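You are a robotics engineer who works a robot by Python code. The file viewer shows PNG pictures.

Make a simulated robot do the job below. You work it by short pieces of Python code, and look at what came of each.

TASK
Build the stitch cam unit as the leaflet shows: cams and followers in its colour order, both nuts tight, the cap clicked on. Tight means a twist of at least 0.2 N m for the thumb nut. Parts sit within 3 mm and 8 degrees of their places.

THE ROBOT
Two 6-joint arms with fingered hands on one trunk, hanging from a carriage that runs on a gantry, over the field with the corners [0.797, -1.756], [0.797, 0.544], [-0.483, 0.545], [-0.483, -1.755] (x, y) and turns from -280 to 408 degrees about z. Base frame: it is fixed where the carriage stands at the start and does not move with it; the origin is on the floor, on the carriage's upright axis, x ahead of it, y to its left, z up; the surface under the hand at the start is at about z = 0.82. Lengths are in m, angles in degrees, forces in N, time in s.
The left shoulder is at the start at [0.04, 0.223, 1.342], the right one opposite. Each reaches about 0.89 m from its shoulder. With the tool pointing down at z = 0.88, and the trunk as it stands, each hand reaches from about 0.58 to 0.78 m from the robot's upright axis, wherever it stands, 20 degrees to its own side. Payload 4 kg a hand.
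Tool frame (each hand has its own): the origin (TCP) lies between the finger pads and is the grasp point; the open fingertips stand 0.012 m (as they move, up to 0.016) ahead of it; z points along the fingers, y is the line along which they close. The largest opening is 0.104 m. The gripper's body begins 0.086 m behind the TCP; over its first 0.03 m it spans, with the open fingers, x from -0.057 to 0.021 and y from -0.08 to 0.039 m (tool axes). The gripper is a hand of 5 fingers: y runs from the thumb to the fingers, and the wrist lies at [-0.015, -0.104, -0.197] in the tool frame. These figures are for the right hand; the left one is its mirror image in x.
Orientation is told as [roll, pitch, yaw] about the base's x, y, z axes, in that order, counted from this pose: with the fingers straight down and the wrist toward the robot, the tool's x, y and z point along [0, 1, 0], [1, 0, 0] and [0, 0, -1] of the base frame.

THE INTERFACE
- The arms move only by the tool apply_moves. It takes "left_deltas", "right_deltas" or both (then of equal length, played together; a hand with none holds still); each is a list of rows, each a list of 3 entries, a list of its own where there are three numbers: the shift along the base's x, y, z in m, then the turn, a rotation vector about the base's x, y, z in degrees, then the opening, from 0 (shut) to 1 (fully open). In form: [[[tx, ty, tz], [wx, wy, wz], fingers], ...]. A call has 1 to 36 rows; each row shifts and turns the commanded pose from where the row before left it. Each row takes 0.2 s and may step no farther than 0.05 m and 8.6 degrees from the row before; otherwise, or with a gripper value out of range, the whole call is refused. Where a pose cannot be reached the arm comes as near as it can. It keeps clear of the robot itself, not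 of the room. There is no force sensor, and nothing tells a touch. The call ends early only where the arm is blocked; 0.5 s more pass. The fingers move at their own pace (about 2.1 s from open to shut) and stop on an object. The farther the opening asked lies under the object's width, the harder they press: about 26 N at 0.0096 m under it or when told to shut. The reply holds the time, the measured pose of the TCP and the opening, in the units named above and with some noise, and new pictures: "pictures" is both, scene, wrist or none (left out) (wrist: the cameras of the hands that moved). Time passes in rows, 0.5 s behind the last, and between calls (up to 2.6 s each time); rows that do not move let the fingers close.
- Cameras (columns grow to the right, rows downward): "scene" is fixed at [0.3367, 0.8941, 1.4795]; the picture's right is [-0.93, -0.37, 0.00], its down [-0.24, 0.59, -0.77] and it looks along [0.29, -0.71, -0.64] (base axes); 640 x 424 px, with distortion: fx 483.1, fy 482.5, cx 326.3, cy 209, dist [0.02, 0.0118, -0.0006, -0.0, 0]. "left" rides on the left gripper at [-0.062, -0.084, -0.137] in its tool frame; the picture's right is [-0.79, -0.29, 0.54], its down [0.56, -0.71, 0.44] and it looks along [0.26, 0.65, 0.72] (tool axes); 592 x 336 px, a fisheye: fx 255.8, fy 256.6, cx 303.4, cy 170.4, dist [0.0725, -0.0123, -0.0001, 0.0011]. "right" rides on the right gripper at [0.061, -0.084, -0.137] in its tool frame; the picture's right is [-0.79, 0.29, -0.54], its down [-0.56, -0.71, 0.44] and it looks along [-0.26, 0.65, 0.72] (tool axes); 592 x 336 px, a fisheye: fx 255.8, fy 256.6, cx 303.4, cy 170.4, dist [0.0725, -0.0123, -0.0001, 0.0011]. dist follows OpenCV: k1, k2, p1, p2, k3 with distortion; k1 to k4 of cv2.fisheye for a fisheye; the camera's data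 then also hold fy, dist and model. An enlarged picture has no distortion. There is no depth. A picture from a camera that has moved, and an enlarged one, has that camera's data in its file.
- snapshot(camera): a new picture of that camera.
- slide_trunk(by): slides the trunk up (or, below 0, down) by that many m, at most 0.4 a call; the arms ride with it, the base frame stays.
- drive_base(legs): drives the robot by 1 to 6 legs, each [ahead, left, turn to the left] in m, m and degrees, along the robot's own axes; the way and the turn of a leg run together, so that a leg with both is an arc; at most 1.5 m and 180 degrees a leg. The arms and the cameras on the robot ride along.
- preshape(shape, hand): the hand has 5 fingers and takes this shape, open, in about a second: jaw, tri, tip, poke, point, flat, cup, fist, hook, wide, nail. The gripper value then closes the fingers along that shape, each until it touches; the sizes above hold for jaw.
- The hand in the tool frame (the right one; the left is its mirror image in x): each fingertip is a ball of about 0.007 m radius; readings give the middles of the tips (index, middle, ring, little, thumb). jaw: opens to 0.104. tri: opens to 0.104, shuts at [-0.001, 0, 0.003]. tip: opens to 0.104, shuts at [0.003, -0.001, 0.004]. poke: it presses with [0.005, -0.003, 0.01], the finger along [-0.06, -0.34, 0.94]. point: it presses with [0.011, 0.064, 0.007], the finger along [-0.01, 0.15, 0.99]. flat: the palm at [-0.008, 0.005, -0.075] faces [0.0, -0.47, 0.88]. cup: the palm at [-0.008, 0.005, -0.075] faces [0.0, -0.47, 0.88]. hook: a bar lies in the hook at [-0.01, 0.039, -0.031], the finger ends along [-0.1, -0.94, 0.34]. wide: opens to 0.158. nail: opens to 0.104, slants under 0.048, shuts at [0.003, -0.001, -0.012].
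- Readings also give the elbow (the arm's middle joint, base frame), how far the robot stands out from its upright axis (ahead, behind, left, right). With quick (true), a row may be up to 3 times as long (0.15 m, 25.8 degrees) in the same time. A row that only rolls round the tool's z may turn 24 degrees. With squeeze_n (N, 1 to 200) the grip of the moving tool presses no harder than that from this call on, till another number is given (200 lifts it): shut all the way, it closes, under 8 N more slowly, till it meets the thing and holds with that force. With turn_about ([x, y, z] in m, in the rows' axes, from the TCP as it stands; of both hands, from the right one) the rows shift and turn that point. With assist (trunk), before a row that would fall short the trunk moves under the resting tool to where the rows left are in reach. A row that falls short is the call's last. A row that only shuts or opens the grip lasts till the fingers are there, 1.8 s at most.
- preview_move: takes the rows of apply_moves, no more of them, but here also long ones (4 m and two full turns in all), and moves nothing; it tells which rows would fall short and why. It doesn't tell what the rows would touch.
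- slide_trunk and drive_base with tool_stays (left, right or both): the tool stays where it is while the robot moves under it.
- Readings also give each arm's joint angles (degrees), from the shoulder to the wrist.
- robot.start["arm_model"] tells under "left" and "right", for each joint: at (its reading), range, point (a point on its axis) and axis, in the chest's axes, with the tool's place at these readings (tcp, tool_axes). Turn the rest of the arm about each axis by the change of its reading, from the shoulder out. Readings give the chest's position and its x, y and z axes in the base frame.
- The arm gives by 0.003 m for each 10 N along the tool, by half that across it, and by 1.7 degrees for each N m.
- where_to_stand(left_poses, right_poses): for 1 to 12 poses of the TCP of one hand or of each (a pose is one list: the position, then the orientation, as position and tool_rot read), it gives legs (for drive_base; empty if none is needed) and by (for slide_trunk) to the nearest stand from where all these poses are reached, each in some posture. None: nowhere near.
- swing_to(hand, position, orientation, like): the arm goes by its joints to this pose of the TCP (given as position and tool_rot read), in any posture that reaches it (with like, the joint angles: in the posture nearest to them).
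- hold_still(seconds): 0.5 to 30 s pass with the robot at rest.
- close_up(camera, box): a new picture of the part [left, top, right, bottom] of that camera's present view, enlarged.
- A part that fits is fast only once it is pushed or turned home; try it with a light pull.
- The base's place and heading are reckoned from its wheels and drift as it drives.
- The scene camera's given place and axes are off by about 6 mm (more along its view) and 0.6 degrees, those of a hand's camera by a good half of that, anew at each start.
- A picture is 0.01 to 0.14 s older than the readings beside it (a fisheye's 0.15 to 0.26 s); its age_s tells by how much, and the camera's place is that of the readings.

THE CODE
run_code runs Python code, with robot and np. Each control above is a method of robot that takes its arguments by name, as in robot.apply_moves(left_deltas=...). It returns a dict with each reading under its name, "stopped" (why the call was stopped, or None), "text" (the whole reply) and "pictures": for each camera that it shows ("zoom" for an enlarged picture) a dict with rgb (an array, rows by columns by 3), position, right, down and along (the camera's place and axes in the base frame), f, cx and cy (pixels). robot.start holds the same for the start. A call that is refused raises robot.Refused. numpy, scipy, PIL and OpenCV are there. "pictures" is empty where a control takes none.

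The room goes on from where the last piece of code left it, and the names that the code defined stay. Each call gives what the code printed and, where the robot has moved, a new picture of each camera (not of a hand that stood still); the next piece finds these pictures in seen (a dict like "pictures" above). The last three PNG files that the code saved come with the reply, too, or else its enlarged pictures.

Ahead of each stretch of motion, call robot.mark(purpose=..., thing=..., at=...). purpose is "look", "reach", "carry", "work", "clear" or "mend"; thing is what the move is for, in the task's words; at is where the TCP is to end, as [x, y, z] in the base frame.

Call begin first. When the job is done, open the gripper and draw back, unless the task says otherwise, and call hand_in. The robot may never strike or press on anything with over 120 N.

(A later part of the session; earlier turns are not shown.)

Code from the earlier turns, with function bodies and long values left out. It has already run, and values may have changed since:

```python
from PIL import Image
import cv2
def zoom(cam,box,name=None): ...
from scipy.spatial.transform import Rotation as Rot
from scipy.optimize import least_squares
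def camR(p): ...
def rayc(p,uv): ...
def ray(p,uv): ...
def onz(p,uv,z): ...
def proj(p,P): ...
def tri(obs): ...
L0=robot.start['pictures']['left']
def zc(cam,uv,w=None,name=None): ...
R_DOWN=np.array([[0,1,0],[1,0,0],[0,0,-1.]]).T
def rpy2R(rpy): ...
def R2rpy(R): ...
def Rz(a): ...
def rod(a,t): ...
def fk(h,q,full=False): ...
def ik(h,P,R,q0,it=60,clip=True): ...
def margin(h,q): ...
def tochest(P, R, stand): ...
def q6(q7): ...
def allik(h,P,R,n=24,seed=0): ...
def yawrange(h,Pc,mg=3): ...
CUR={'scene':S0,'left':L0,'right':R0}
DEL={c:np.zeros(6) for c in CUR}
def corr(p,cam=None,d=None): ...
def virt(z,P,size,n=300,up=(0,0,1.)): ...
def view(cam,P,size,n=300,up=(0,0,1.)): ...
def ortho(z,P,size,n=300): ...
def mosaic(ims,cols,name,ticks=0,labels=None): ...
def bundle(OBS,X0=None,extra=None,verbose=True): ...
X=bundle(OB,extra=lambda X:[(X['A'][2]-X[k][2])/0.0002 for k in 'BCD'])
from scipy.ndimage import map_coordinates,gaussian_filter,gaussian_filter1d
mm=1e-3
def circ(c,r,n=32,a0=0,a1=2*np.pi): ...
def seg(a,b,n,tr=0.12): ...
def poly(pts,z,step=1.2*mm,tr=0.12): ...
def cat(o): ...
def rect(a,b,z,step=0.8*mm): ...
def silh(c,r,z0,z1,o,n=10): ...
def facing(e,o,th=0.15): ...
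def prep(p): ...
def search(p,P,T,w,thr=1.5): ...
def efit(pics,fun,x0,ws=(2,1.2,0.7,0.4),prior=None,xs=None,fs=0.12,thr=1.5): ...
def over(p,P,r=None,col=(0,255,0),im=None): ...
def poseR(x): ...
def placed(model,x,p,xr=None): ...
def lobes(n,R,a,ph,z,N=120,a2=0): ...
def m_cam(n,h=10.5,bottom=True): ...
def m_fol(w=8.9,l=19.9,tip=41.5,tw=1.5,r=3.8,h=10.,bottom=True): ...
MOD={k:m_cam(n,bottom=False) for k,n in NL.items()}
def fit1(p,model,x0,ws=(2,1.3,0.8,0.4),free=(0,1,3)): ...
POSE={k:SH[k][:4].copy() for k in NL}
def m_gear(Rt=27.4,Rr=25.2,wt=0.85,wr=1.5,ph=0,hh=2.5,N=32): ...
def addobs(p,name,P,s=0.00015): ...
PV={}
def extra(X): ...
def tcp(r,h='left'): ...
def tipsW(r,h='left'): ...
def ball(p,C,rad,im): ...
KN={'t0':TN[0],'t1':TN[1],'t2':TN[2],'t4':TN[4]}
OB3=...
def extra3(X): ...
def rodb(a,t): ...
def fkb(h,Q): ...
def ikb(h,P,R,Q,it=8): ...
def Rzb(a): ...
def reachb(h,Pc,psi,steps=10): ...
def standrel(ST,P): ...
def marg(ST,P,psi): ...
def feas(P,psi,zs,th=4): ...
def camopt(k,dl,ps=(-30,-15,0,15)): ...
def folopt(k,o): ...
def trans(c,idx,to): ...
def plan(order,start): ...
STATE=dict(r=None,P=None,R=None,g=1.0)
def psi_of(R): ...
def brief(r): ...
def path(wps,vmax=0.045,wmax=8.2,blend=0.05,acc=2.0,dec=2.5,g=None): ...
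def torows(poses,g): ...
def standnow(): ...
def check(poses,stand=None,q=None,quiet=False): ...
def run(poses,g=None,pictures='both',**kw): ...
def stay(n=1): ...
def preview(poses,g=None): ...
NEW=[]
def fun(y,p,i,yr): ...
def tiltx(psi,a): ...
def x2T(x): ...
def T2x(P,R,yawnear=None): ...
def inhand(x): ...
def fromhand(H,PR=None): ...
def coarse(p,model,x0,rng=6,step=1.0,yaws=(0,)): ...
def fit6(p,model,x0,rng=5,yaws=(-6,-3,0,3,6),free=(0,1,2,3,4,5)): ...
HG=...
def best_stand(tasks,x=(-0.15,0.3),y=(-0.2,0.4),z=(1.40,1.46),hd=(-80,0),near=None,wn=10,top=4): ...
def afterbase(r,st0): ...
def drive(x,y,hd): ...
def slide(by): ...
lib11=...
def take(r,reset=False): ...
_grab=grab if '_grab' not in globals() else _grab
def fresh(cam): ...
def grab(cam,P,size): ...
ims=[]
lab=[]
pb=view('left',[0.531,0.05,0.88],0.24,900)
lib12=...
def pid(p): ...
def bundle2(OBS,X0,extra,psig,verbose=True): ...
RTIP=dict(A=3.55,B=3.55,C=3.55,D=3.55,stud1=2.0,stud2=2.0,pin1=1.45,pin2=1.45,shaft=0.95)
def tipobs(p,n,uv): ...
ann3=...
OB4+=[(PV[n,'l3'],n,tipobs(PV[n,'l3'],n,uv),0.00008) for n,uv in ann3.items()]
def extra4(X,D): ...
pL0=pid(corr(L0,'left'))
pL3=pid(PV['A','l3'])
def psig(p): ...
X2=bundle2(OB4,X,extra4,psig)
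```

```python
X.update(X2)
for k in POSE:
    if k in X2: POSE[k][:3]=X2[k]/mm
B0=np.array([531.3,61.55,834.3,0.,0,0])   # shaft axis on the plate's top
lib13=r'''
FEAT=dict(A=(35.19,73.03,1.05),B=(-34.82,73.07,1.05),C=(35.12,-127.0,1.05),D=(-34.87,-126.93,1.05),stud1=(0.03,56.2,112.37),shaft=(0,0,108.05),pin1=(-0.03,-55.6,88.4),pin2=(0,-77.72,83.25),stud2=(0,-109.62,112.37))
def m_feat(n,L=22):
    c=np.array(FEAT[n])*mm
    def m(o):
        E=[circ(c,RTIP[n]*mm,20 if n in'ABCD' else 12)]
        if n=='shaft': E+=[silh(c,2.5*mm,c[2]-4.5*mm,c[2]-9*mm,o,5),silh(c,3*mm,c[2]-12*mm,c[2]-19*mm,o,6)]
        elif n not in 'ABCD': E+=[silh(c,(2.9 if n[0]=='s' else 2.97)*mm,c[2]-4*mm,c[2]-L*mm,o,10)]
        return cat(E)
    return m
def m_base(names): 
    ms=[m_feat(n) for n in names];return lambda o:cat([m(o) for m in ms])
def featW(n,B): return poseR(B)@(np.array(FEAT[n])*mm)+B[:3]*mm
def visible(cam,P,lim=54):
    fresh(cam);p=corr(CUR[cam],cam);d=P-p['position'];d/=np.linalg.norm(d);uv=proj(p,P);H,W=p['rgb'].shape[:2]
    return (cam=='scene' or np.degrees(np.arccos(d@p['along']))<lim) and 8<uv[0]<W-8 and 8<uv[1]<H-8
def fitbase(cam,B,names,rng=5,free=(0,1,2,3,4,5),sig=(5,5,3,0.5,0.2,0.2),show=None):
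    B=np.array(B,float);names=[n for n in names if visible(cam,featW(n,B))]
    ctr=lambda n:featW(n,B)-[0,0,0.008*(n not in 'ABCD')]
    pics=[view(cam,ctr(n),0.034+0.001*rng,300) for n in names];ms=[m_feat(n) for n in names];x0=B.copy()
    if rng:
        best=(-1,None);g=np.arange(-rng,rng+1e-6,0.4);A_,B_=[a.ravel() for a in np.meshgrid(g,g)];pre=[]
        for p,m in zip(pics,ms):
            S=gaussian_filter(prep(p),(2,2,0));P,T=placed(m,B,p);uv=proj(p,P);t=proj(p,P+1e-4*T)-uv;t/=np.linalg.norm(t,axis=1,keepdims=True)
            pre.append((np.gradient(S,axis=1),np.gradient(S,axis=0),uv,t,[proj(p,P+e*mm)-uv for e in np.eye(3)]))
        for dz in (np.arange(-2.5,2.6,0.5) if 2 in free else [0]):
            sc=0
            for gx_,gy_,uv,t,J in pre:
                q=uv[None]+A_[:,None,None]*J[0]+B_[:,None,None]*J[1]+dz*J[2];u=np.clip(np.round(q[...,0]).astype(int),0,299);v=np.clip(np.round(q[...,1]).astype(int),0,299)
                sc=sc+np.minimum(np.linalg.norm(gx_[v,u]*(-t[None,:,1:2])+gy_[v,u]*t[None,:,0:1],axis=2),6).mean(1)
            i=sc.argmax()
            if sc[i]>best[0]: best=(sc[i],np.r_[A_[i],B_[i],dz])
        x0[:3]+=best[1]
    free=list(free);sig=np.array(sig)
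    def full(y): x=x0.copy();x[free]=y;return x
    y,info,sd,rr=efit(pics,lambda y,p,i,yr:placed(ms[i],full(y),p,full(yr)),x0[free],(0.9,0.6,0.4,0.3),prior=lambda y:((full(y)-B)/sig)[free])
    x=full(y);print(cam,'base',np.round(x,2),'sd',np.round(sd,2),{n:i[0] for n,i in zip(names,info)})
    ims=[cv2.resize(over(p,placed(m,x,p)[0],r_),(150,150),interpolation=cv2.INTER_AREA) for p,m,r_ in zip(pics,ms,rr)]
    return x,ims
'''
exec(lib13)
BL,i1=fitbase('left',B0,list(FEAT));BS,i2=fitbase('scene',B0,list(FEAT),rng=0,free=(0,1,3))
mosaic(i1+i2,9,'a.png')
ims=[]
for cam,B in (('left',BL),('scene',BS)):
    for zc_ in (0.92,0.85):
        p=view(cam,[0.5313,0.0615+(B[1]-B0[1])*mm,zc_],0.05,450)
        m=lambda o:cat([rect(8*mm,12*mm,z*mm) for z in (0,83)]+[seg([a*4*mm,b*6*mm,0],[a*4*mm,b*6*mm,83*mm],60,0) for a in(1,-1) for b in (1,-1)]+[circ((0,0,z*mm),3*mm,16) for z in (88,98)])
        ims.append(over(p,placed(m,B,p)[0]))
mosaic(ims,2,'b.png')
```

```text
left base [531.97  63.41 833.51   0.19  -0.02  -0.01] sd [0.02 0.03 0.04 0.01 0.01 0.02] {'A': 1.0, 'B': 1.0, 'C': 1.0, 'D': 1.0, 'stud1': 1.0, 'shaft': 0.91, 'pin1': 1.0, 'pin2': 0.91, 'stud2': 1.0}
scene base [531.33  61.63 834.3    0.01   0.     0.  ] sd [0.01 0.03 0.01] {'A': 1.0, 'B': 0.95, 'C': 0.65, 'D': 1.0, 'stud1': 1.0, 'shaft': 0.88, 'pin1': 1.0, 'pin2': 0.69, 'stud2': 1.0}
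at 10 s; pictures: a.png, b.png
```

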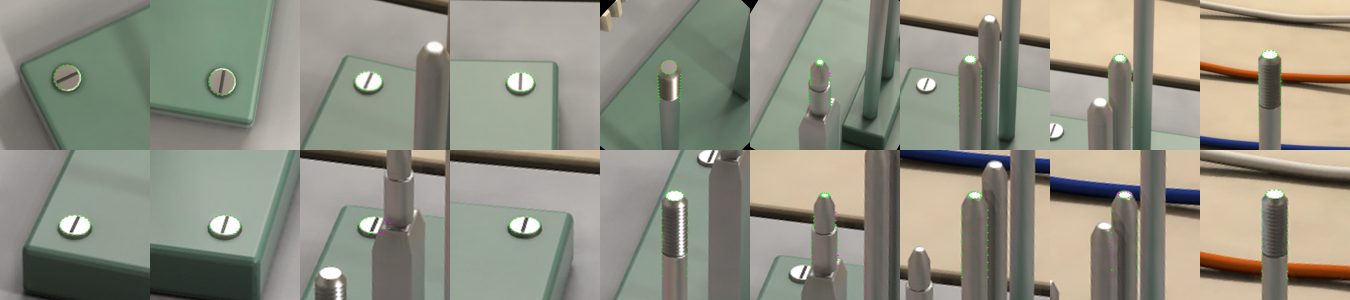

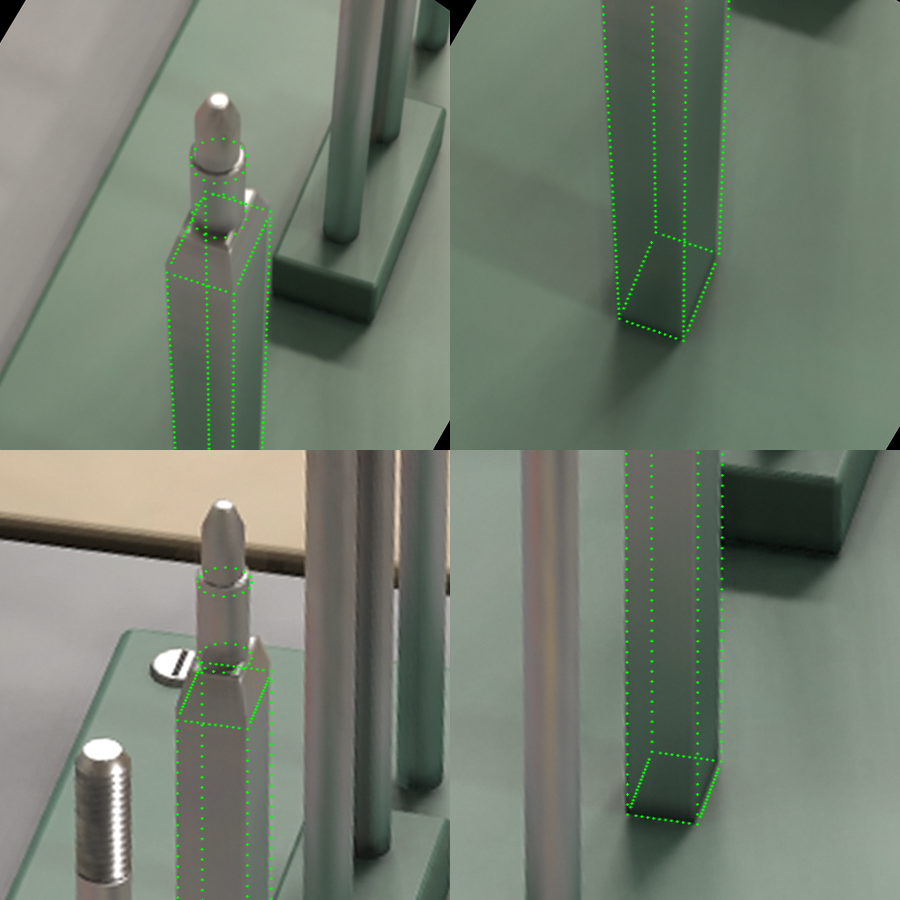

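```python
lib14=r'''
def split(R,near):
    x=T2x(np.zeros(3),R@R_DOWN.T,near);return x[3],np.r_[x[4:6],0]
def aim(xp,Pt,Rt):
    """commanded pose that takes the part from xp to (Pt,Rt), both in the frame of the present readings"""
    Pm,Rm=tcp(STATE['r']);p,r_=x2T(xp);dR=Rt@r_.T
    P=STATE['P']+(Pt+dR@(Pm-p)-Pm);psi,tl=split(dR@STATE['R'],STATE['psi']+np.degrees(Rot.from_matrix(dR).as_rotvec()[2]))
    return P,psi,tl
def onbase(B,loc,yaw): return poseR(B)@(np.array(loc)*mm)+B[:3]*mm,poseR(B)@Rz(yaw)
def relbase(B,x,yawnear=None):
    p,r_=x2T(x);R=poseR(B);return T2x(R.T@(p-B[:3]*mm),R.T@r_,yawnear if yawnear is not None else x[3])
def held(k,H,rng=3,size=0.08,off=(0,0,0),yaws=(-6,-3,0,3,6),free=(0,1,2,3,4,5)):
    x0=fromhand(H);p=view('left',x0[:3]*mm+poseR(x0)@off,size,520)
    x,info,rr,sd=fit6(p,MOD[k],x0,rng,yaws,free);H2=inhand(x)
    print(k,'held',np.round(x,2),info,'sd',np.round(sd,2),'in tool',np.round(H2[0]/mm,2))
    return x,H2,over(p,placed(MOD[k],x,p)[0],rr[0])
'''
exec(lib14)
x,HG,im=held('gear',HG)
P,psi,tl=aim(x,*onbase(BL,(0,0,108+2+11),90));print(P,psi,tl)
up=STATE['P'].copy();up[2]=0.968;t0=split(STATE['R'],STATE['psi'])[1]
ps=path([(up,STATE['psi'],0.5,t0),([P[0],P[1],0.968],psi,0.6,tl),(P,psi,0.3,tl)],blend=[0.006,0.01],acc=1.5)
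check(ps)
robot.mark(purpose='carry',thing='white gear',at=[0.531,0.062,0.87])
r=run(ps)
x,HG,im=held('gear',HG,rng=0)
BL,i1=fitbase('left',BL,list(FEAT),rng=3)
print('rel',relbase(BL,x))
q=view('scene',[0.5313,0.0615,0.945],0.09,520);xs=x.copy();xs[:3]=B0[:3]+relbase(BL,x)[:3]
xs,info,rr,sd=fit6(q,MOD['gear'],xs,0,free=(0,1,3,4,5));print('scene rel',relbase(BS,xs),info)
mosaic([im,over(q,placed(MOD['gear'],xs,q)[0],rr[0])],2,'a.png');mosaic(i1,9,'b.png')
```

```text
gear held [581.41 118.07 947.29  70.48  -0.23  -0.06] [(0.77, 0.032)] sd [0.13 0.09 0.2  0.09 0.17 0.18] in tool [-1.66 -3.74  0.76]
[0.5356 0.0611 0.9548] -45.38505325437772 [-0.5356 -0.5783  0.    ]
rows 7 min margin 26 at row 6 max dq 9 err 0.0000 pole 0.40 end q [  2.   3. 103.  19. -70. -25.]
t 11.8 stopped None pos [0.5343, 0.0621, 0.9551] rot [0.0, -0.6, -45.5] w 0.0471 q [2.0, 2.9, 0.0, 103.0, 18.7, -70.8, -25.4] base [0.0016, -0.0001, -20.1] chest z 1.4594
  tips [[-0.0074, 0.0281, 0.004], [0.0095, 0.0269, 0.0043], [0.027, -0.0051, -0.064], [0.0431, -0.0081, -0.0702], [0.0005, -0.0353, 0.0029]]
  err mm [-1.3  1.   0.3] deg [ 0.11  0.16 -0.12]
gear held [534.72  62.25 947.35  91.02   0.64  -1.18] [(0.37, 0.072)] sd [0.37 0.09 0.49 0.17 0.36 0.39] in tool [0.4  0.11 7.76]
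left base [530.81  63.17 832.93   0.04   0.07   0.03] sd [0.04 0.02 0.05 0.02 0.02 0.02] {'A': 0.6, 'C': 1.0, 'D': 1.0, 'stud1': 0.84, 'shaft': 0.06, 'pin1': 0.72, 'pin2': 0.75, 'stud2': 1.0}
rel [  3.8553  -0.7793 114.4241  90.9811   0.5605  -1.213 ]
scene rel [  3.3829  -1.6092 114.4241  90.4116  -1.0248  -1.4745] [(0.32, 0.143)]
at 12 s; pictures: scene, left, a.png, b.png
```

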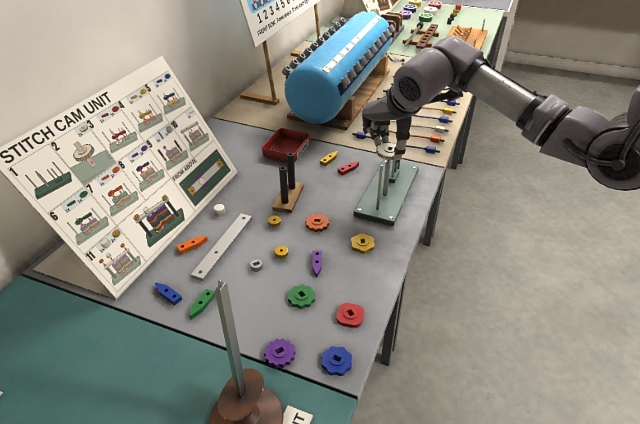

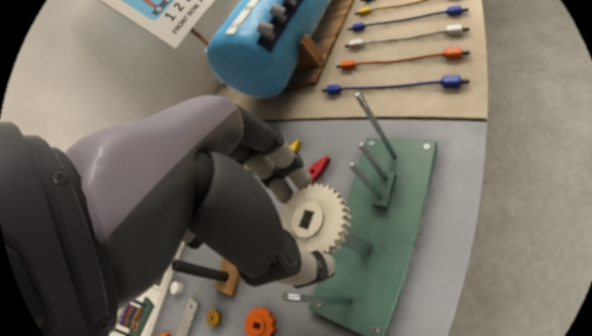

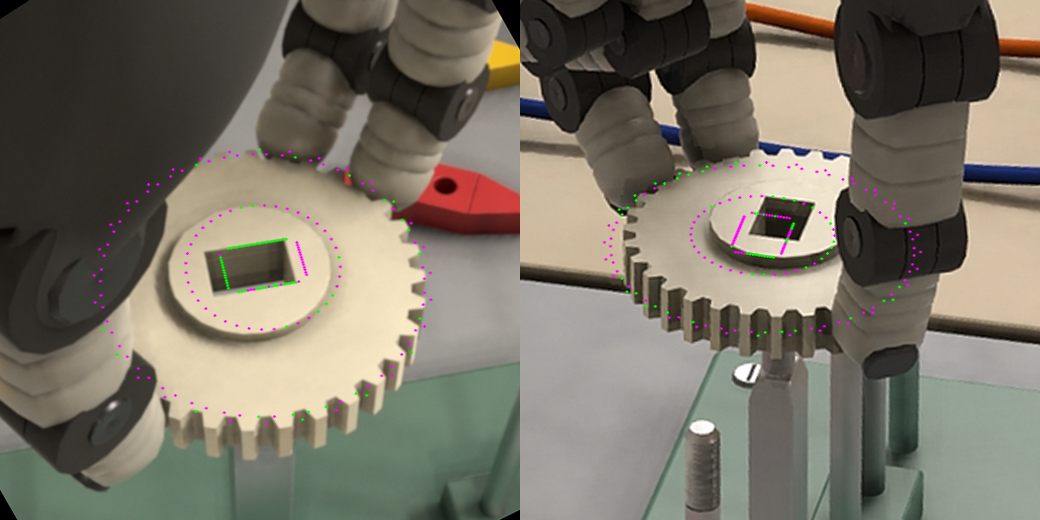

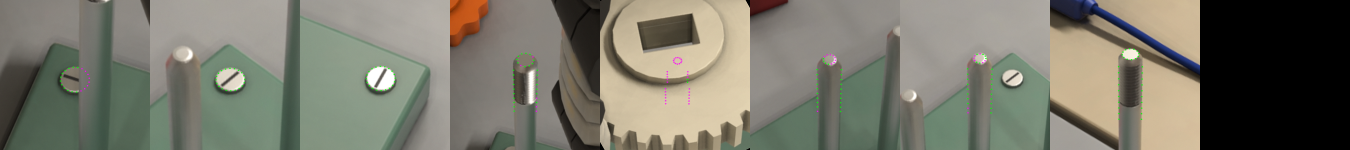

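```python
lib15=r'''
_P0=np.array(robot.start['left_position']);_Rc0=Rot.from_matrix(camR(L0)).as_matrix()
MOUNT=(R_DOWN.T@(L0['position']-_P0),R_DOWN.T@_Rc0)
def tcpcam():
    fresh('left');p=CUR['left'];R=Rot.from_matrix(camR(p)).as_matrix()@MOUNT[1].T;return p['position']-R@MOUNT[0],R
def inhand(x):
    P,R=tcpcam();p,r_=x2T(x);return R.T@(p-P),R.T@r_
def fromhand(H,PR=None):
    P,R=PR or tcpcam();return T2x(P+R@H[0],R@H[1])
def aim(xp,Pt,Rt):
    Pm,Rm=tcpcam();p,r_=x2T(xp);dR=Rt@r_.T
    P=STATE['P']+(Pt+dR@(Pm-p)-Pm);psi,tl=split(dR@STATE['R'],STATE['psi']+np.degrees(Rot.from_matrix(dR).as_rotvec()[2]))
    return P,psi,tl
def newpiece(): STATE['fresh']=set()
def scenefit(k,rel,size=0.09,free=(0,1,3,4,5),off=(0,0,0),rng=0):
    xs=T2x(*[a for a in (poseR(BS)@(rel[:3]*mm)+BS[:3]*mm,poseR(BS)@poseR(rel))],rel[3])
    q=view('scene',xs[:3]*mm+off,size,520);xs,info,rr,sd=fit6(q,MOD[k],xs,rng,yaws=(0,),free=free)
    print(k,'scene rel',np.round(relbase(BS,xs),2),info);return relbase(BS,xs),over(q,placed(MOD[k],xs,q)[0],rr[0])
'''
exec(lib15)
print(MOUNT[0],tcpcam()[0],STATE['r']['left_position']);newpiece();print(tcpcam()[0])
HG=(np.array([0.1,-3.2,0.9])*mm,HG[1])
x,HG,im=held('gear',HG,rng=3)
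BL,i1=fitbase('left',BL,['A','C','D','stud1','pin1','pin2','stud2'],rng=3)
rel=relbase(BL,x);print('rel',np.round(rel,2))
rs,im2=scenefit('gear',rel)
mosaic([im,im2],2,'a.png')
```

```text
[-0.062  -0.0836 -0.1375] [0.5335 0.064  0.954 ] [0.5343, 0.0621, 0.9551]
[0.5335 0.064  0.954 ]
gear held [530.39  65.27 952.99  89.76  -0.91   0.5 ] [(0.73, 0.059)] sd [0.16 0.04 0.22 0.12 0.2  0.19] in tool [-1.34 -3.13  0.97]
left base [530.8   63.17 832.93   0.04   0.08   0.04] sd [0.04 0.02 0.05 0.02 0.02 0.02] {'A': 0.6, 'C': 1.0, 'D': 1.0, 'stud1': 0.91, 'pin1': 0.69, 'pin2': 0.72, 'stud2': 1.0}
rel [ -0.49   2.26 120.05  89.72  -0.98   0.46]
gear scene rel [ -0.72   1.29 120.05  89.85  -0.02  -0.4 ] [(0.73, 0.05)]
at 12 s; pictures: a.png
```

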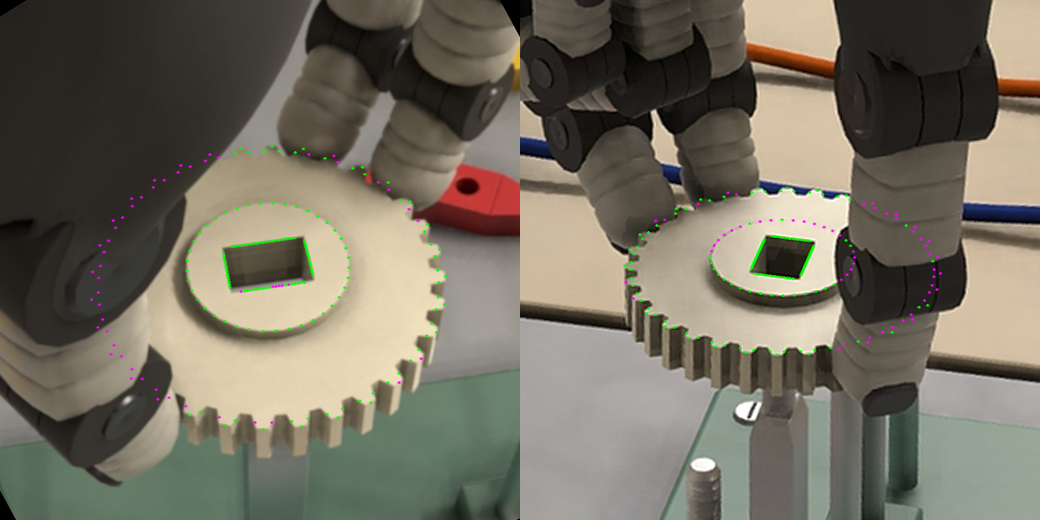

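```python
lib16=r'''
def inbase(p,B):
    """the picture with its camera told in the base plate's own frame"""
    q={k:v for k,v in p.items() if k not in('Rraw','oraw','Rv')};R=poseR(B)
    q['position']=R.T@(p['position']-B[:3]*mm);q['right'],q['down'],q['along']=(R.T@camR(p)).T
    return q
def fromrel(B,rel): return T2x(poseR(B)@(rel[:3]*mm)+B[:3]*mm,poseR(B)@poseR(rel),rel[3])
def joint(k,rel,BL,size=0.08,off=(0,0,0),scene=True,free=(0,1,2,3,4,5)):
    off=poseR(rel)@off
    pl=inbase(view('left',fromrel(BL,rel)[:3]*mm+off,size,520),BL);pics=[pl]
    if scene: pics.append(inbase(view('scene',fromrel(BS,rel)[:3]*mm+off,size,520),BS))
    x,info,rr,sd=fit1(pics,MOD[k],rel,ws=(1.0,0.7,0.5,0.35,0.3),free=free)
    print(k,'joint rel',np.round(x,2),info,'sd',np.round(sd,2))
    return x,[over(p,placed(MOD[k],x,p)[0],r_) for p,r_ in zip(pics,rr)]
def measure(k,H,BL,names,rng=3,brng=3,off=(0,0,0),scene=True,size=0.08,name='a.png'):
    x,H,im=held(k,H,rng=rng,off=off,size=size,yaws=(-6,-3,0,3,6) if rng else (0,))
    BL,i1=fitbase('left',BL,names,rng=brng)
    rel=relbase(BL,x);print('hand camera rel',np.round(rel,2))
    rel,ims=joint(k,rel,BL,size,off,scene)
    x=fromrel(BL,rel);H=inhand(x)
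    strip=np.zeros((100,520*len(ims),3),np.uint8)
    for j,i in enumerate(i1[:5*len(ims)]): strip[:,j*100:j*100+100]=cv2.resize(i,(100,100),interpolation=cv2.INTER_AREA)
    Image.fromarray(np.vstack([np.hstack(ims),strip])).save(name)
    return x,H,BL,rel
'''
exec(lib16)
rel,ims=joint('gear',rel,BL);x=fromrel(BL,rel);HG=inhand(x)
P,psi,tl=aim(x,*onbase(BL,(0,0,89.5+11),90));print(P-STATE['P'],psi,tl)
ps=path([([P[0],P[1],STATE['P'][2]-0.004],psi,0.2,tl),(P,psi,0.25,tl)],blend=0.004,acc=1,dec=1.5)
r=run(ps)
x,HG,BL,rel=measure('gear',HG,BL,['A','C','D','stud1','pin1','pin2','stud2'],rng=1.5)
```

```text
gear joint rel [ -1.     2.31 120.73  89.9   -0.13  -0.15] [(0.64, 0.088), (0.76, 0.057)] sd [0.02 0.02 0.03 0.07 0.07 0.1 ]
[ 0.001  -0.0023 -0.0202] -45.288557784960744 [-0.4075 -0.4266  0.    ]
t 13.1 stopped None pos [0.5357, 0.0605, 0.9343] rot [0.0, -0.7, -45.5] w 0.0469 q [2.2, 2.5, 0.0, 99.2, 18.9, -67.4, -26.8] base [0.0016, -0.0001, -20.1] chest z 1.4594
  tips [[-0.0074, 0.0281, 0.004], [0.0095, 0.0269, 0.0043], [0.0273, -0.0039, -0.0651], [0.0442, -0.007, -0.0699], [0.0005, -0.0353, 0.0029]]
  err mm [-0.9  1.7 -0.3] deg [-0.09 -0.07 -0.21]
gear held [532.14  61.14 933.49  89.52   1.04  -1.15] [(0.74, 0.058)] sd [0.16 0.04 0.21 0.13 0.19 0.2 ] in tool [-1.43 -2.97  1.13]
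left base [530.85  61.62 833.77  -0.05   0.22  -0.04] sd [0.04 0.03 0.05 0.02 0.02 0.02] {'A': 0.55, 'C': 1.0, 'D': 1.0, 'stud1': 0.91, 'pin1': 0.81, 'pin2': 0.75, 'stud2': 1.0}
hand camera rel [ 1.35 -0.1  99.73 89.57  0.82 -1.11]
gear joint rel [  0.75   0.03 100.59  89.56   0.54  -0.46] [(0.72, 0.079), (0.78, 0.059)] sd [0.02 0.02 0.03 0.06 0.06 0.09]
at 13 s; pictures: scene, left, a.png
```

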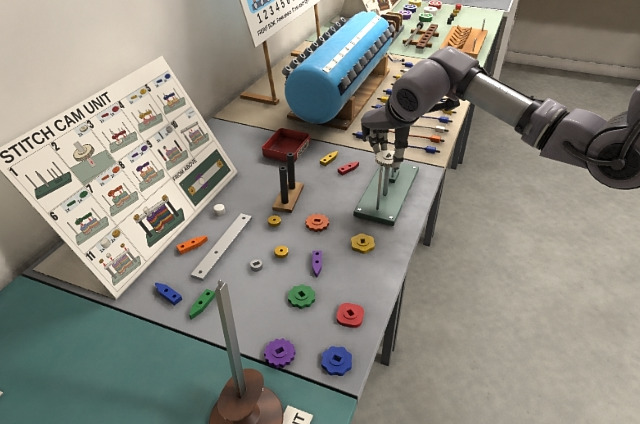

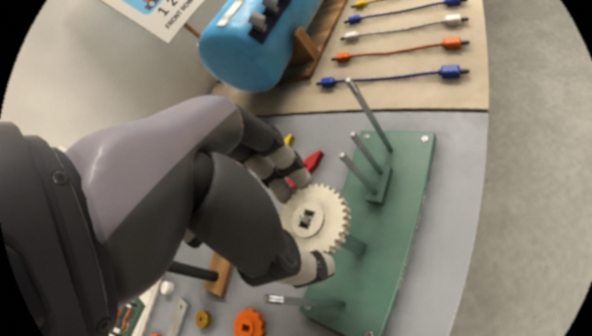

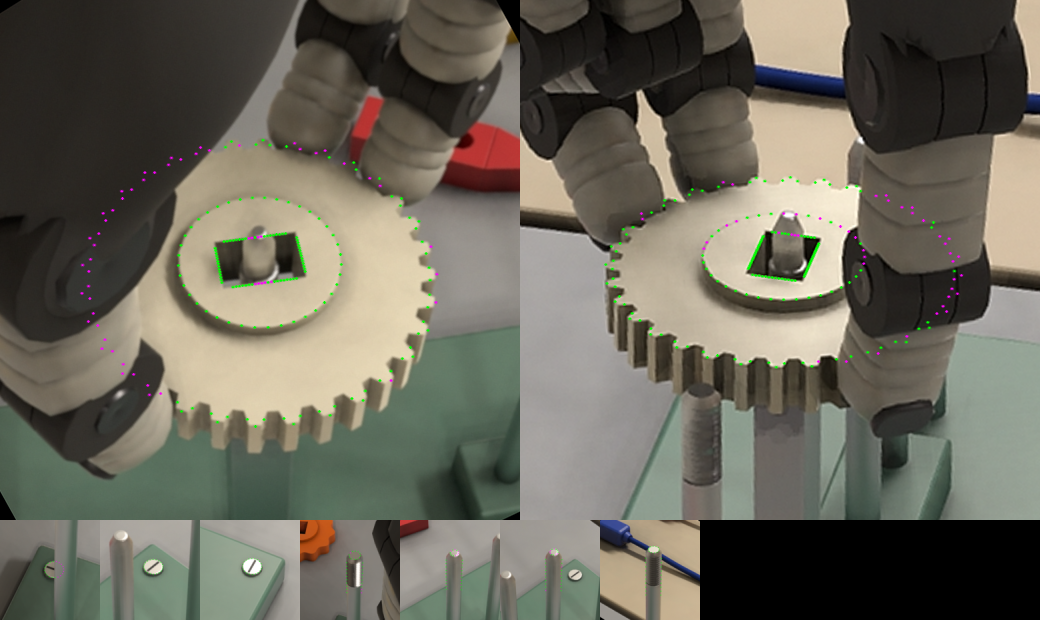

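```python
robot.mark(purpose='carry',thing='white gear',at=[0.533,0.059,0.870])
P,psi,tl=aim(x,*onbase(BL,(0.1,0,35),90));print(P-STATE['P'],psi,tl)
z0=STATE['P'][2]
ps=path([([P[0],P[1],z0-0.003],psi,0.12,tl),([P[0],P[1],z0-0.014],psi,0.14,tl),(P,psi,0.4,tl)],blend=0.003,acc=1,dec=2)
r=run(ps)
x,HG,BL,rel=measure('gear',HG,BL,['A','D','stud1','pin1','pin2','stud2','shaft'],rng=1.5)
Image.fromarray(view('scene',[0.5313,0.0615,0.915],0.16,600)['rgb']).save('b.png')
```

```text
[-0.0006  0.0002 -0.0656] -44.84257324894789 [-0.9483  0.0237  0.    ]
t 14.8 stopped None pos [0.5352, 0.0607, 0.8689] rot [-0.8, -0.7, -44.9] w 0.0474 q [2.8, 2.4, 0.0, 86.7, 21.3, -56.3, -30.8] base [0.0016, -0.0001, -20.1] chest z 1.4594
  tips [[-0.0074, 0.0281, 0.004], [0.0095, 0.0269, 0.0043], [0.0273, -0.0039, -0.0651], [0.0442, -0.007, -0.0699], [0.0005, -0.0353, 0.0029]]
  err mm [-0.8  1.7 -0.1] deg [-0.11  0.04 -0.06]
gear held [531.14  61.21 867.78  90.4   -0.73  -0.57] [(0.5, 0.06)] sd [0.2  0.06 0.26 0.11 0.22 0.33] in tool [-1.56 -2.79  1.05]
left base [530.54  61.6  829.86   0.03   0.11  -0.06] sd [0.04 0.03 0.04 0.02 0.02 0.02] {'A': 0.55, 'D': 1.0, 'stud1': 1.0, 'pin1': 0.94, 'pin2': 0.78, 'stud2': 0.94, 'shaft': 0.0}
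hand camera rel [ 0.63 -0.32 37.92 90.37 -0.85 -0.52]
gear joint rel [ 0.66 -0.35 37.94 90.37 -0.71 -0.37] [(0.5, 0.064), (0.29, 0.164)] sd [0.04 0.03 0.05 0.09 0.15 0.14]
at 15 s; pictures: scene, left, a.png, b.png
```

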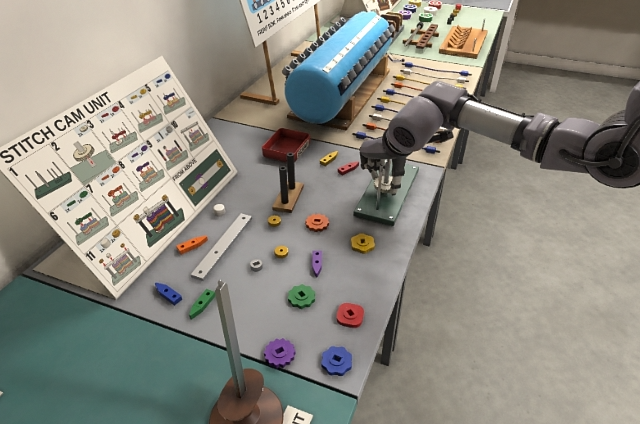

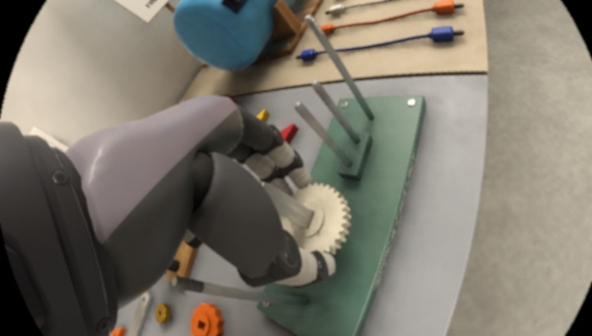

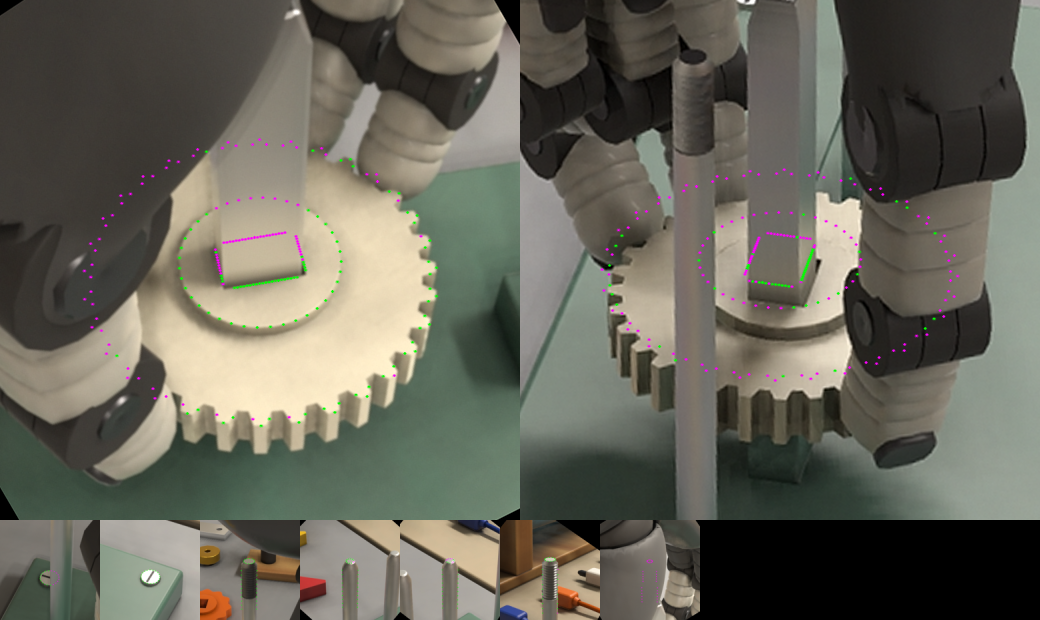

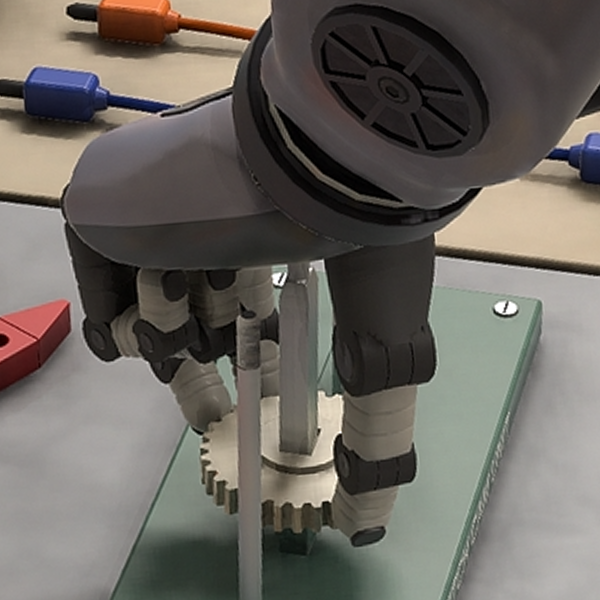

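```python
lib17=r'''
def setoff(B):
    """commanded pose minus true pose, from the base seen in the hand camera"""
    P,R=tcpcam();Rb=poseR(B);Pw=Rb.T@(P-B[:3]*mm)+B0[:3]*mm
    STATE['off']=STATE['P']-Pw;STATE['dyaw']=STATE['psi']-split(Rb.T@R,STATE['psi'])[0];print('offset cmd-world',np.round(STATE['off']/mm,1),round(STATE['dyaw'],2))
def W(x,y,z): return np.array([x,y,z])+STATE['off']
def settle(ps,n=1): return ps+[ps[-1]]*n
def seepart(k,rng=6,free=(0,1,2,3),size=0.085,name='a.png',extra=[]):
    x0=POSE[k].copy();x0[:3]+=(STATE['off']+tcpcam()[0]-STATE['P'])/mm
    p=view('left',x0[:3]*mm+(poseR(x0)@[0.01,0,0] if k[0]=='f' else 0),size,520);x,info,rr,sd=fit6(p,MOD[k],x0,rng,yaws=(-2,0,2),free=free)
    H=inhand(x);print(k,np.round(x,2),'vs plan',np.round(x[:4]-x0[:4],2),info,'sd',np.round(sd,2),'in tool',np.round(H[0]/mm,2))
    mosaic([over(p,placed(MOD[k],x,p)[0],rr[0])]+extra,2,name);return x
'''
exec(lib17)
setoff(BL);STATE['off'][2]=0.0003
robot.mark(purpose='clear',thing='white gear',at=[0.533,0.059,0.965])
r=run(stay(1),0.066/0.104,pictures='none')
robot.mark(purpose='reach',thing='red cam',at=[0.492,0.399,0.832])
t0=split(STATE['R'],STATE['psi'])[1];c=POSE['red'][:3]*mm;pg=7.1+STATE['dyaw']
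ps=path([([*STATE['P'][:2],0.975],STATE['psi'],0.8,t0),(W(0.52,0.2,0.975),-25),(W(c[0],c[1],0.92),pg,1,tiltx(pg,-0.7)),(W(c[0],c[1],0.858),pg,0.6,tiltx(pg,-0.7))],blend=[0.012,0.06,0.04])
check(ps);r=run(settle(ps))
x=seepart('red',extra=[view('scene',[0.5313,0.0615,0.87],0.13,520)])
```

```text
offset cmd-world [ 1.  -1.3 -4.3] 0.13
t 16.4 stopped None pos [0.5344, 0.06, 0.8684] rot [-0.7, -0.6, -45.0] w 0.0655 q [2.8, 2.4, 0.0, 86.9, 21.3, -56.4, -30.7] base [0.0016, -0.0001, -20.1] chest z 1.4594
  tips [[-0.0092, 0.0399, 0.004], [0.0099, 0.0398, 0.0044], [0.0263, -0.0061, -0.056], [0.0423, -0.0099, -0.0623], [0.0, -0.0422, 0.0035]]
  err mm [-1.6  1.  -0.6] deg [ 0.03  0.04 -0.16]
rows 15 min margin 26 at row 0 max dq 12 err 0.0000 pole 0.25 end q [-24.  35.  86.   7. -31.  46.]
t 19.8 stopped None pos [0.4916, 0.3971, 0.8604] rot [-0.3, -0.7, 7.2] w 0.0656 q [-24.2, 35.2, 0.0, 86.4, 7.0, -31.1, 45.9] base [0.0016, -0.0001, -20.1] chest z 1.4594
  tips [[-0.0092, 0.0399, 0.004], [0.0099, 0.0398, 0.0044], [0.0263, -0.0061, -0.056], [0.0423, -0.0099, -0.0623], [0.0, -0.0422, 0.0035]]
  err mm [-1.2 -0.5  2.1] deg [-0.3  -0.04 -0.03]
red [492.05 398.4  827.34 -37.41   0.     0.  ] vs plan [ 0.87  1.49 -4.86  0.5 ] [(0.94, 0.043)] sd [0.05 0.04 0.09 0.16] in tool [ 1.55  0.68 31.71]
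at 20 s; pictures: scene, left, a.png
```

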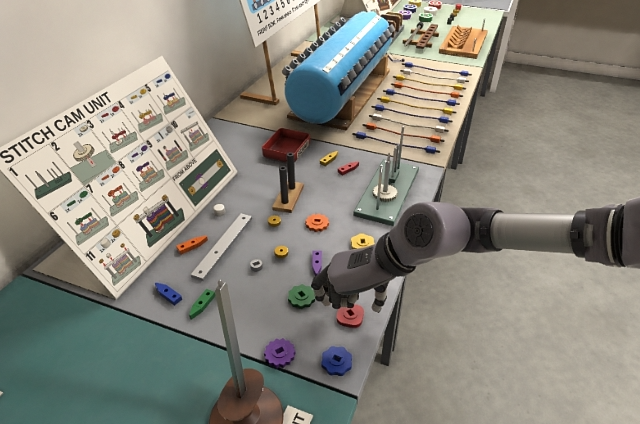

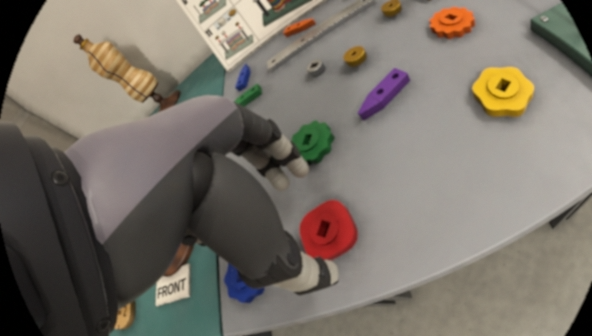

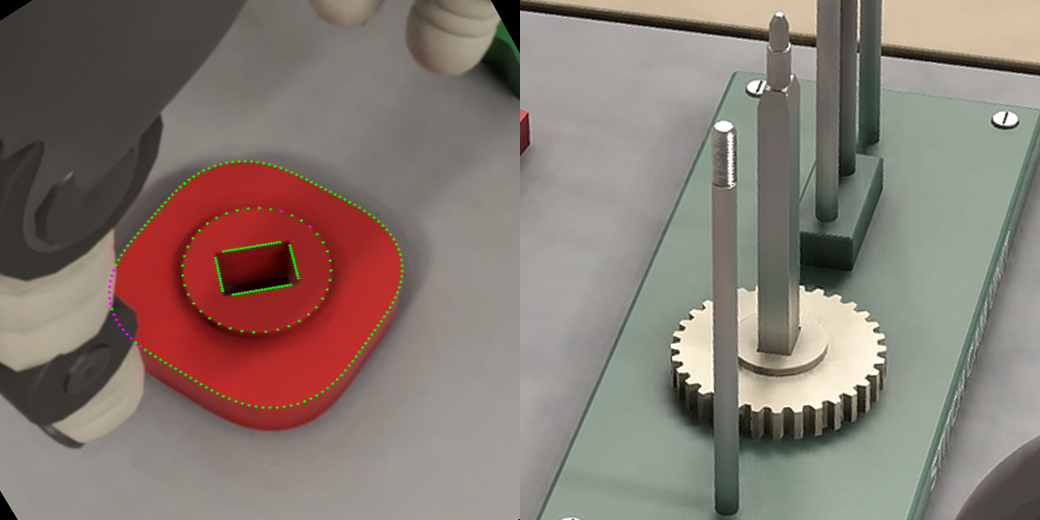

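```python
lib18=r'''
def seated(k,loc,yaw,free=(2,3),off=(0,0,0),size=0.085):
    rel=np.r_[loc,yaw,0,0];q=inbase(view('scene',fromrel(BS,rel)[:3]*mm+off,size,520),BS)
    x,info,rr,sd=fit1(q,MOD[k],rel,ws=(1.5,1,0.6,0.4,0.3),free=free)
    print(k,'seated',np.round(x,2),info);return over(q,placed(MOD[k],x,q)[0],rr[0])
def locate(names,rng=6):
    """pose of the world (about the first part) in the hand camera's frame"""
    names=[k for k in names if visible('left',POSE[k][:3]*mm)];pics=[];obs=[]
    for k in names:
        x0=POSE[k].copy();x0[:3]+=(STATE['off']+tcpcam()[0]-STATE['P'])/mm
        p=view('left',x0[:3]*mm,0.09,440);x,info,rr,sd=fit6(p,MOD[k],x0,rng,yaws=(0,),free=(0,1,2,3))
        print('  ',k,np.round(x[:4]-POSE[k][:4],2),info)
        if info[0][0]>0.5: obs.append((k,p,x))
    c=POSE[names[0]][:3]
    def f(y):
        R=Rot.from_rotvec(np.radians(y[3:])).as_matrix();o=[]
        for k,p,x in obs:
            d=x[:3]-p['position']/mm;D=np.linalg.norm(d);d/=D;e=R@(POSE[k][:3]-c)+c+y[:3]-x[:3];al=e@d
            o+=[*((e-al*d)/0.15),al/(D/200)**2/0.7]
        return np.r_[o,y[3:]/[0.15,0.15,0.4]]
    s=least_squares(f,np.zeros(6),loss='soft_l1');print('world in cam frame',np.round(s.x,2),'res',np.round(np.abs(s.fun).max(),1));return s.x
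'''
exec(lib18)
im=seated('gear',(0,0,11),90)
y=locate(['red','yellow','green','orange','fpurple','fgreen','blue'])
print('tcpcam',tcpcam()[0],'true',tcpcam()[0]-y[:3]*mm,'cmd',STATE['P'],CUR['left']['age_s'])
T=tipsW(STATE['r']);p=view('scene',T[4],0.06,520);im2=p['rgb'].copy()
for c in T[[0,1,4]]: im2=ball(p,c,0.007,im2)
mosaic([im,im2],2,'a.png')
```

```text
gear seated [ 0.    0.   11.   90.56  0.    0.  ] [(0.52, 0.106)]
   red [ 0.19 -0.52 -3.82  0.46] [(0.94, 0.045)]
   yellow [-0.86  0.21 -2.1   0.26] [(0.71, 0.055)]
   green [ 0.24 -0.63 -3.69 -0.05] [(0.72, 0.057)]
   orange [ 0.08 -0.87 -3.42  0.47] [(0.84, 0.065)]
   fpurple [-0.84 -0.56 -3.01  0.28] [(0.86, 0.026)]
   fgreen [-2.23 -4.35  0.73  0.73] [(0.15, 0.225)]
   blue [ 0.09 -0.73 -3.66 -0.02] [(0.46, 0.032)]
world in cam frame [ 0.13 -0.55 -3.67 -0.1   0.   -0.07] res 1.8
tcpcam [0.4912 0.3969 0.859 ] true [0.4911 0.3975 0.8627] cmd [0.4928 0.3976 0.8583] 0.21
at 20 s; pictures: a.png
```

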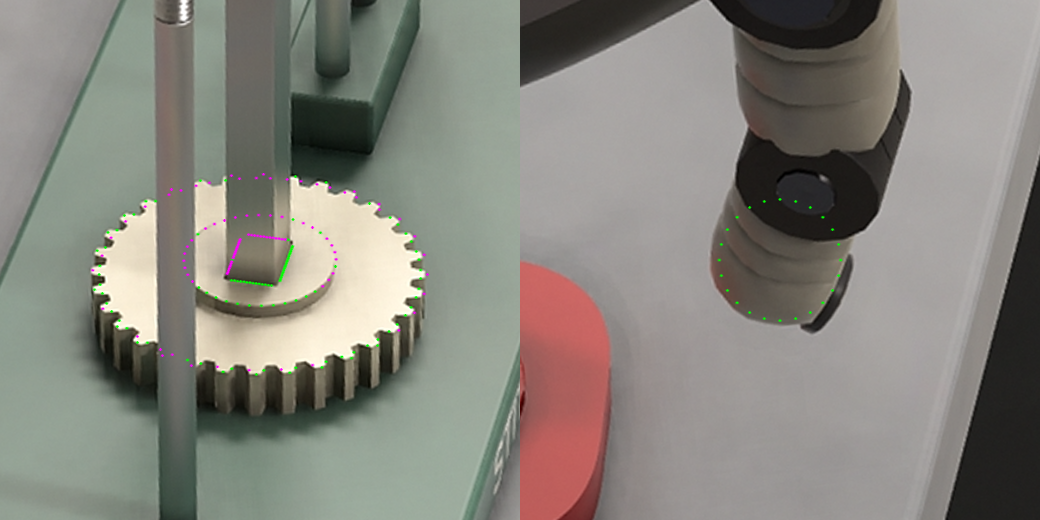

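```python
def hold(s=0.5):
    r=robot.hold_still(seconds=s);take(r);brief(r);print('  err mm',np.round((tcp(r)[0]-STATE['P'])/mm,1));return r
r=hold()
y=locate(['red','yellow','green','orange','fpurple'])
print('tcpcam',tcpcam()[0],'true',tcpcam()[0]-y[:3]*mm,'cmd',STATE['P'],CUR['left']['age_s'])
x=seepart('red')
```

```text
t 20.3 stopped None pos [0.4918, 0.3972, 0.8607] rot [-0.2, -0.7, 7.2] w 0.0656 q [-24.2, 35.3, 0.0, 86.4, 6.9, -31.1, 45.9] base [0.0016, -0.0001, -20.1] chest z 1.4594
  tips [[-0.0092, 0.0399, 0.004], [0.0099, 0.0398, 0.0044], [0.0263, -0.0061, -0.056], [0.0423, -0.0099, -0.0623], [0.0, -0.0422, 0.0035]]
  err mm [-1.  -0.4  2.4]
   red [ 0.32 -0.02 -0.82  0.41] [(0.94, 0.043)]
   yellow [-0.86  0.65  0.88  0.19] [(0.69, 0.066)]
   green [ 0.36 -0.22 -0.65 -0.09] [(0.71, 0.067)]
   orange [-0.06 -0.44 -0.3   0.41] [(0.82, 0.058)]
   fpurple [-0.76 -0.17 -0.01  0.24] [(0.87, 0.029)]
world in cam frame [ 0.26 -0.07 -0.65 -0.1  -0.   -0.11] res 1.8
tcpcam [0.4914 0.3971 0.8593] true [0.4911 0.3972 0.86  ] cmd [0.4928 0.3976 0.8583] 0.222
red [492.19 398.91 830.32 -37.48   0.     0.  ] vs plan [ 0.84  1.78 -2.18  0.42] [(0.93, 0.043)] sd [0.05 0.04 0.09 0.16] in tool [ 1.8   0.7  29.03]
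at 20 s; pictures: scene, a.png
```

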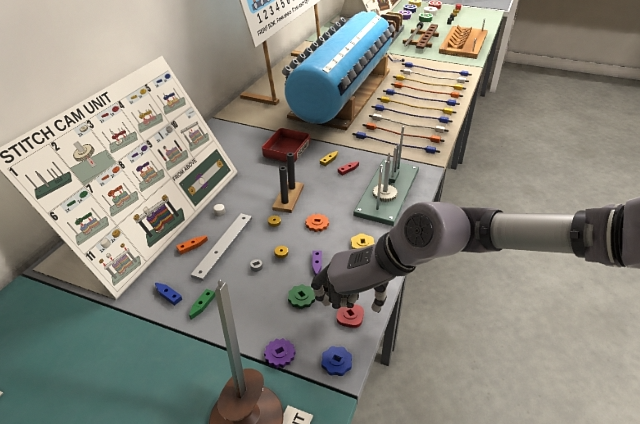

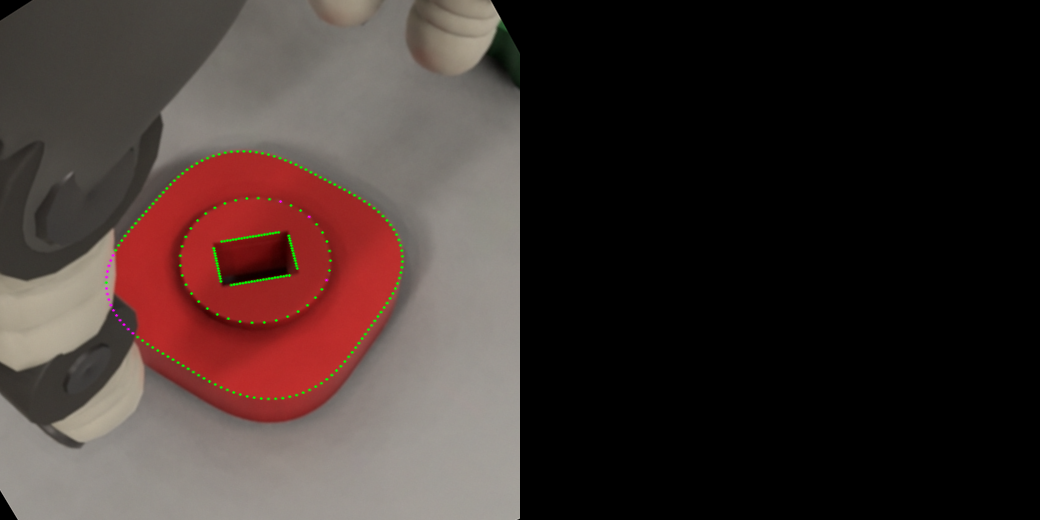

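```python
lib19=r'''
def graspposes(x,psi,intool=(0.3,-1.0,1.3),pitch=-0.7,v=0.3):
    """down to where the part (pose x in the camera's frame) lies at intool; psi is the true yaw wanted"""
    Pm,Rm=tcpcam();Rt=Rot.from_rotvec(np.radians(tiltx(psi,pitch))).as_matrix()@Rz(psi)@R_DOWN
    Pt=x[:3]*mm-Rt@(np.array(intool)*mm);dR=Rt@Rm.T
    P=STATE['P']+Pt-Pm;ps_,tl=split(dR@STATE['R'],psi);print('grasp delta',np.round((P-STATE['P'])/mm,1),round(ps_-STATE['psi'],1))
    mid=P.copy();mid[2]=STATE['P'][2]-0.4*(STATE['P'][2]-P[2])
    H=(Rt.T@(x[:3]*mm-Pt),Rt.T@poseR(np.r_[x[:4],0,0]))
    return path([(mid,ps_,v*1.3,tl),(P,ps_,v,tl)],blend=0.01,acc=1,dec=2),H
def grip(ps,w,**kw):
    n=len(ps);return run(ps+[ps[-1]]*3,[STATE['g']]*(n+1)+[w/0.104]*2,pictures='none',**kw)
def cmdfor(H,Pw,Rw,near):
    """commanded pose that puts the held part at this world pose"""
    R=Rw@H[1].T;P=np.array(Pw)-R@H[0]+STATE['off'];psi,tl=split(Rz(STATE['dyaw'])@R,near);return P,psi,tl
def here(): return split(STATE['R'],STATE['psi'])[1]
'''
exec(lib19)
STATE['off']=np.array([0.0012,-0.0005,-0.0005])
ps,H=graspposes(x,x[3]+45)
r=grip(ps,0.039)
H=(np.array([0,-2.5,1.2])*mm,H[1])
P,psi,tl=cmdfor(H,*onbase(B0,(0,0,108+4+11),-90),-45);print(P,psi,tl)
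if abs(psi+45)>20: P,psi,tl=cmdfor(H,*onbase(B0,(0,0,108+4+11),90),-45);print(P,psi,tl)
robot.mark(purpose='carry',thing='red cam',at=[0.532,0.061,0.87])
ps=path([([*STATE['P'][:2],0.90],STATE['psi'],0.6,here()),([0.52,0.22,0.972],-25,1,tl),([P[0],P[1],0.97],psi,0.9,tl),(P,psi,0.3,tl)],blend=[0.04,0.06,0.02])
check(ps);r=run(ps);r=hold()
x,H,BL,rel=measure('red',H,BL,['A','C','D','stud1','pin1','pin2','stud2'],rng=4,brng=4)
```

```text
grasp delta [  1.9   1.6 -27.7] 0.3
t 23.0 stopped None pos [0.4939, 0.3985, 0.8321] rot [0.2, -0.5, 7.7] w 0.0406 q [-20.3, 31.8, 0.0, 79.4, 6.3, -28.2, 42.3] base [0.0016, -0.0001, -20.1] chest z 1.4594
  tips [[-0.0088, 0.0276, 0.004], [0.0103, 0.0269, 0.0039], [0.0268, -0.006, -0.0642], [0.0419, -0.0091, -0.0679], [0.0, -0.0296, 0.0029]]
  err mm [-0.8 -0.7  1.5] deg [-0.1   0.18  0.14]
[0.5343 0.0593 0.958 ] -44.87212666977695 [-0.4939 -0.4961  0.    ]
rows 14 min margin 26 at row 13 max dq 10 err 0.0000 pole 0.25 end q [  2.   3. 104.  18. -71. -25.]
t 26.1 stopped None pos [0.533, 0.0599, 0.9567] rot [-0.2, -0.5, -45.0] w 0.0414 q [2.0, 2.5, 0.0, 103.3, 18.2, -71.0, -25.0] base [0.0016, -0.0001, -20.1] chest z 1.4594
  tips [[-0.0088, 0.0276, 0.004], [0.0103, 0.0269, 0.0039], [0.0272, -0.0038, -0.0656], [0.0423, -0.0068, -0.07], [0.0001, -0.0306, 0.0035]]
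  err mm [-1.3  0.6 -1.3] deg [-0.    0.28 -0.13]
t 26.6 stopped None pos [0.533, 0.06, 0.9569] rot [-0.1, -0.5, -44.9] w 0.0414 q [2.0, 2.6, 0.0, 103.4, 18.2, -71.0, -24.9] base [0.0016, -0.0001, -20.1] chest z 1.4594
  tips [[-0.0088, 0.0276, 0.004], [0.0103, 0.0269, 0.0039], [0.0272, -0.0038, -0.0656], [0.0423, -0.0068, -0.07], [0.0001, -0.0306, 0.0035]]
  err mm [-1.3  0.7 -1.1]
red held [533.37  61.95 954.41 -89.68  -1.95   0.52] [(0.77, 0.041)] sd [0.13 0.03 0.18 0.22 0.15 0.12] in tool [ 0.03 -0.23  1.98]
left base [531.51  62.39 833.37   0.     0.08   0.08] sd [0.04 0.02 0.05 0.02 0.02 0.02] {'A': 0.55, 'C': 1.0, 'D': 1.0, 'stud1': 0.84, 'pin1': 0.69, 'pin2': 0.69, 'stud2': 1.0}
hand camera rel [  1.7   -0.27 121.05 -89.68  -2.03   0.44]
red joint rel [  0.9   -0.08 122.15 -89.64  -1.64   0.88] [(0.78, 0.073), (0.74, 0.053)] sd [0.02 0.02 0.02 0.18 0.05 0.07]
at 27 s; pictures: scene, left, a.png
```

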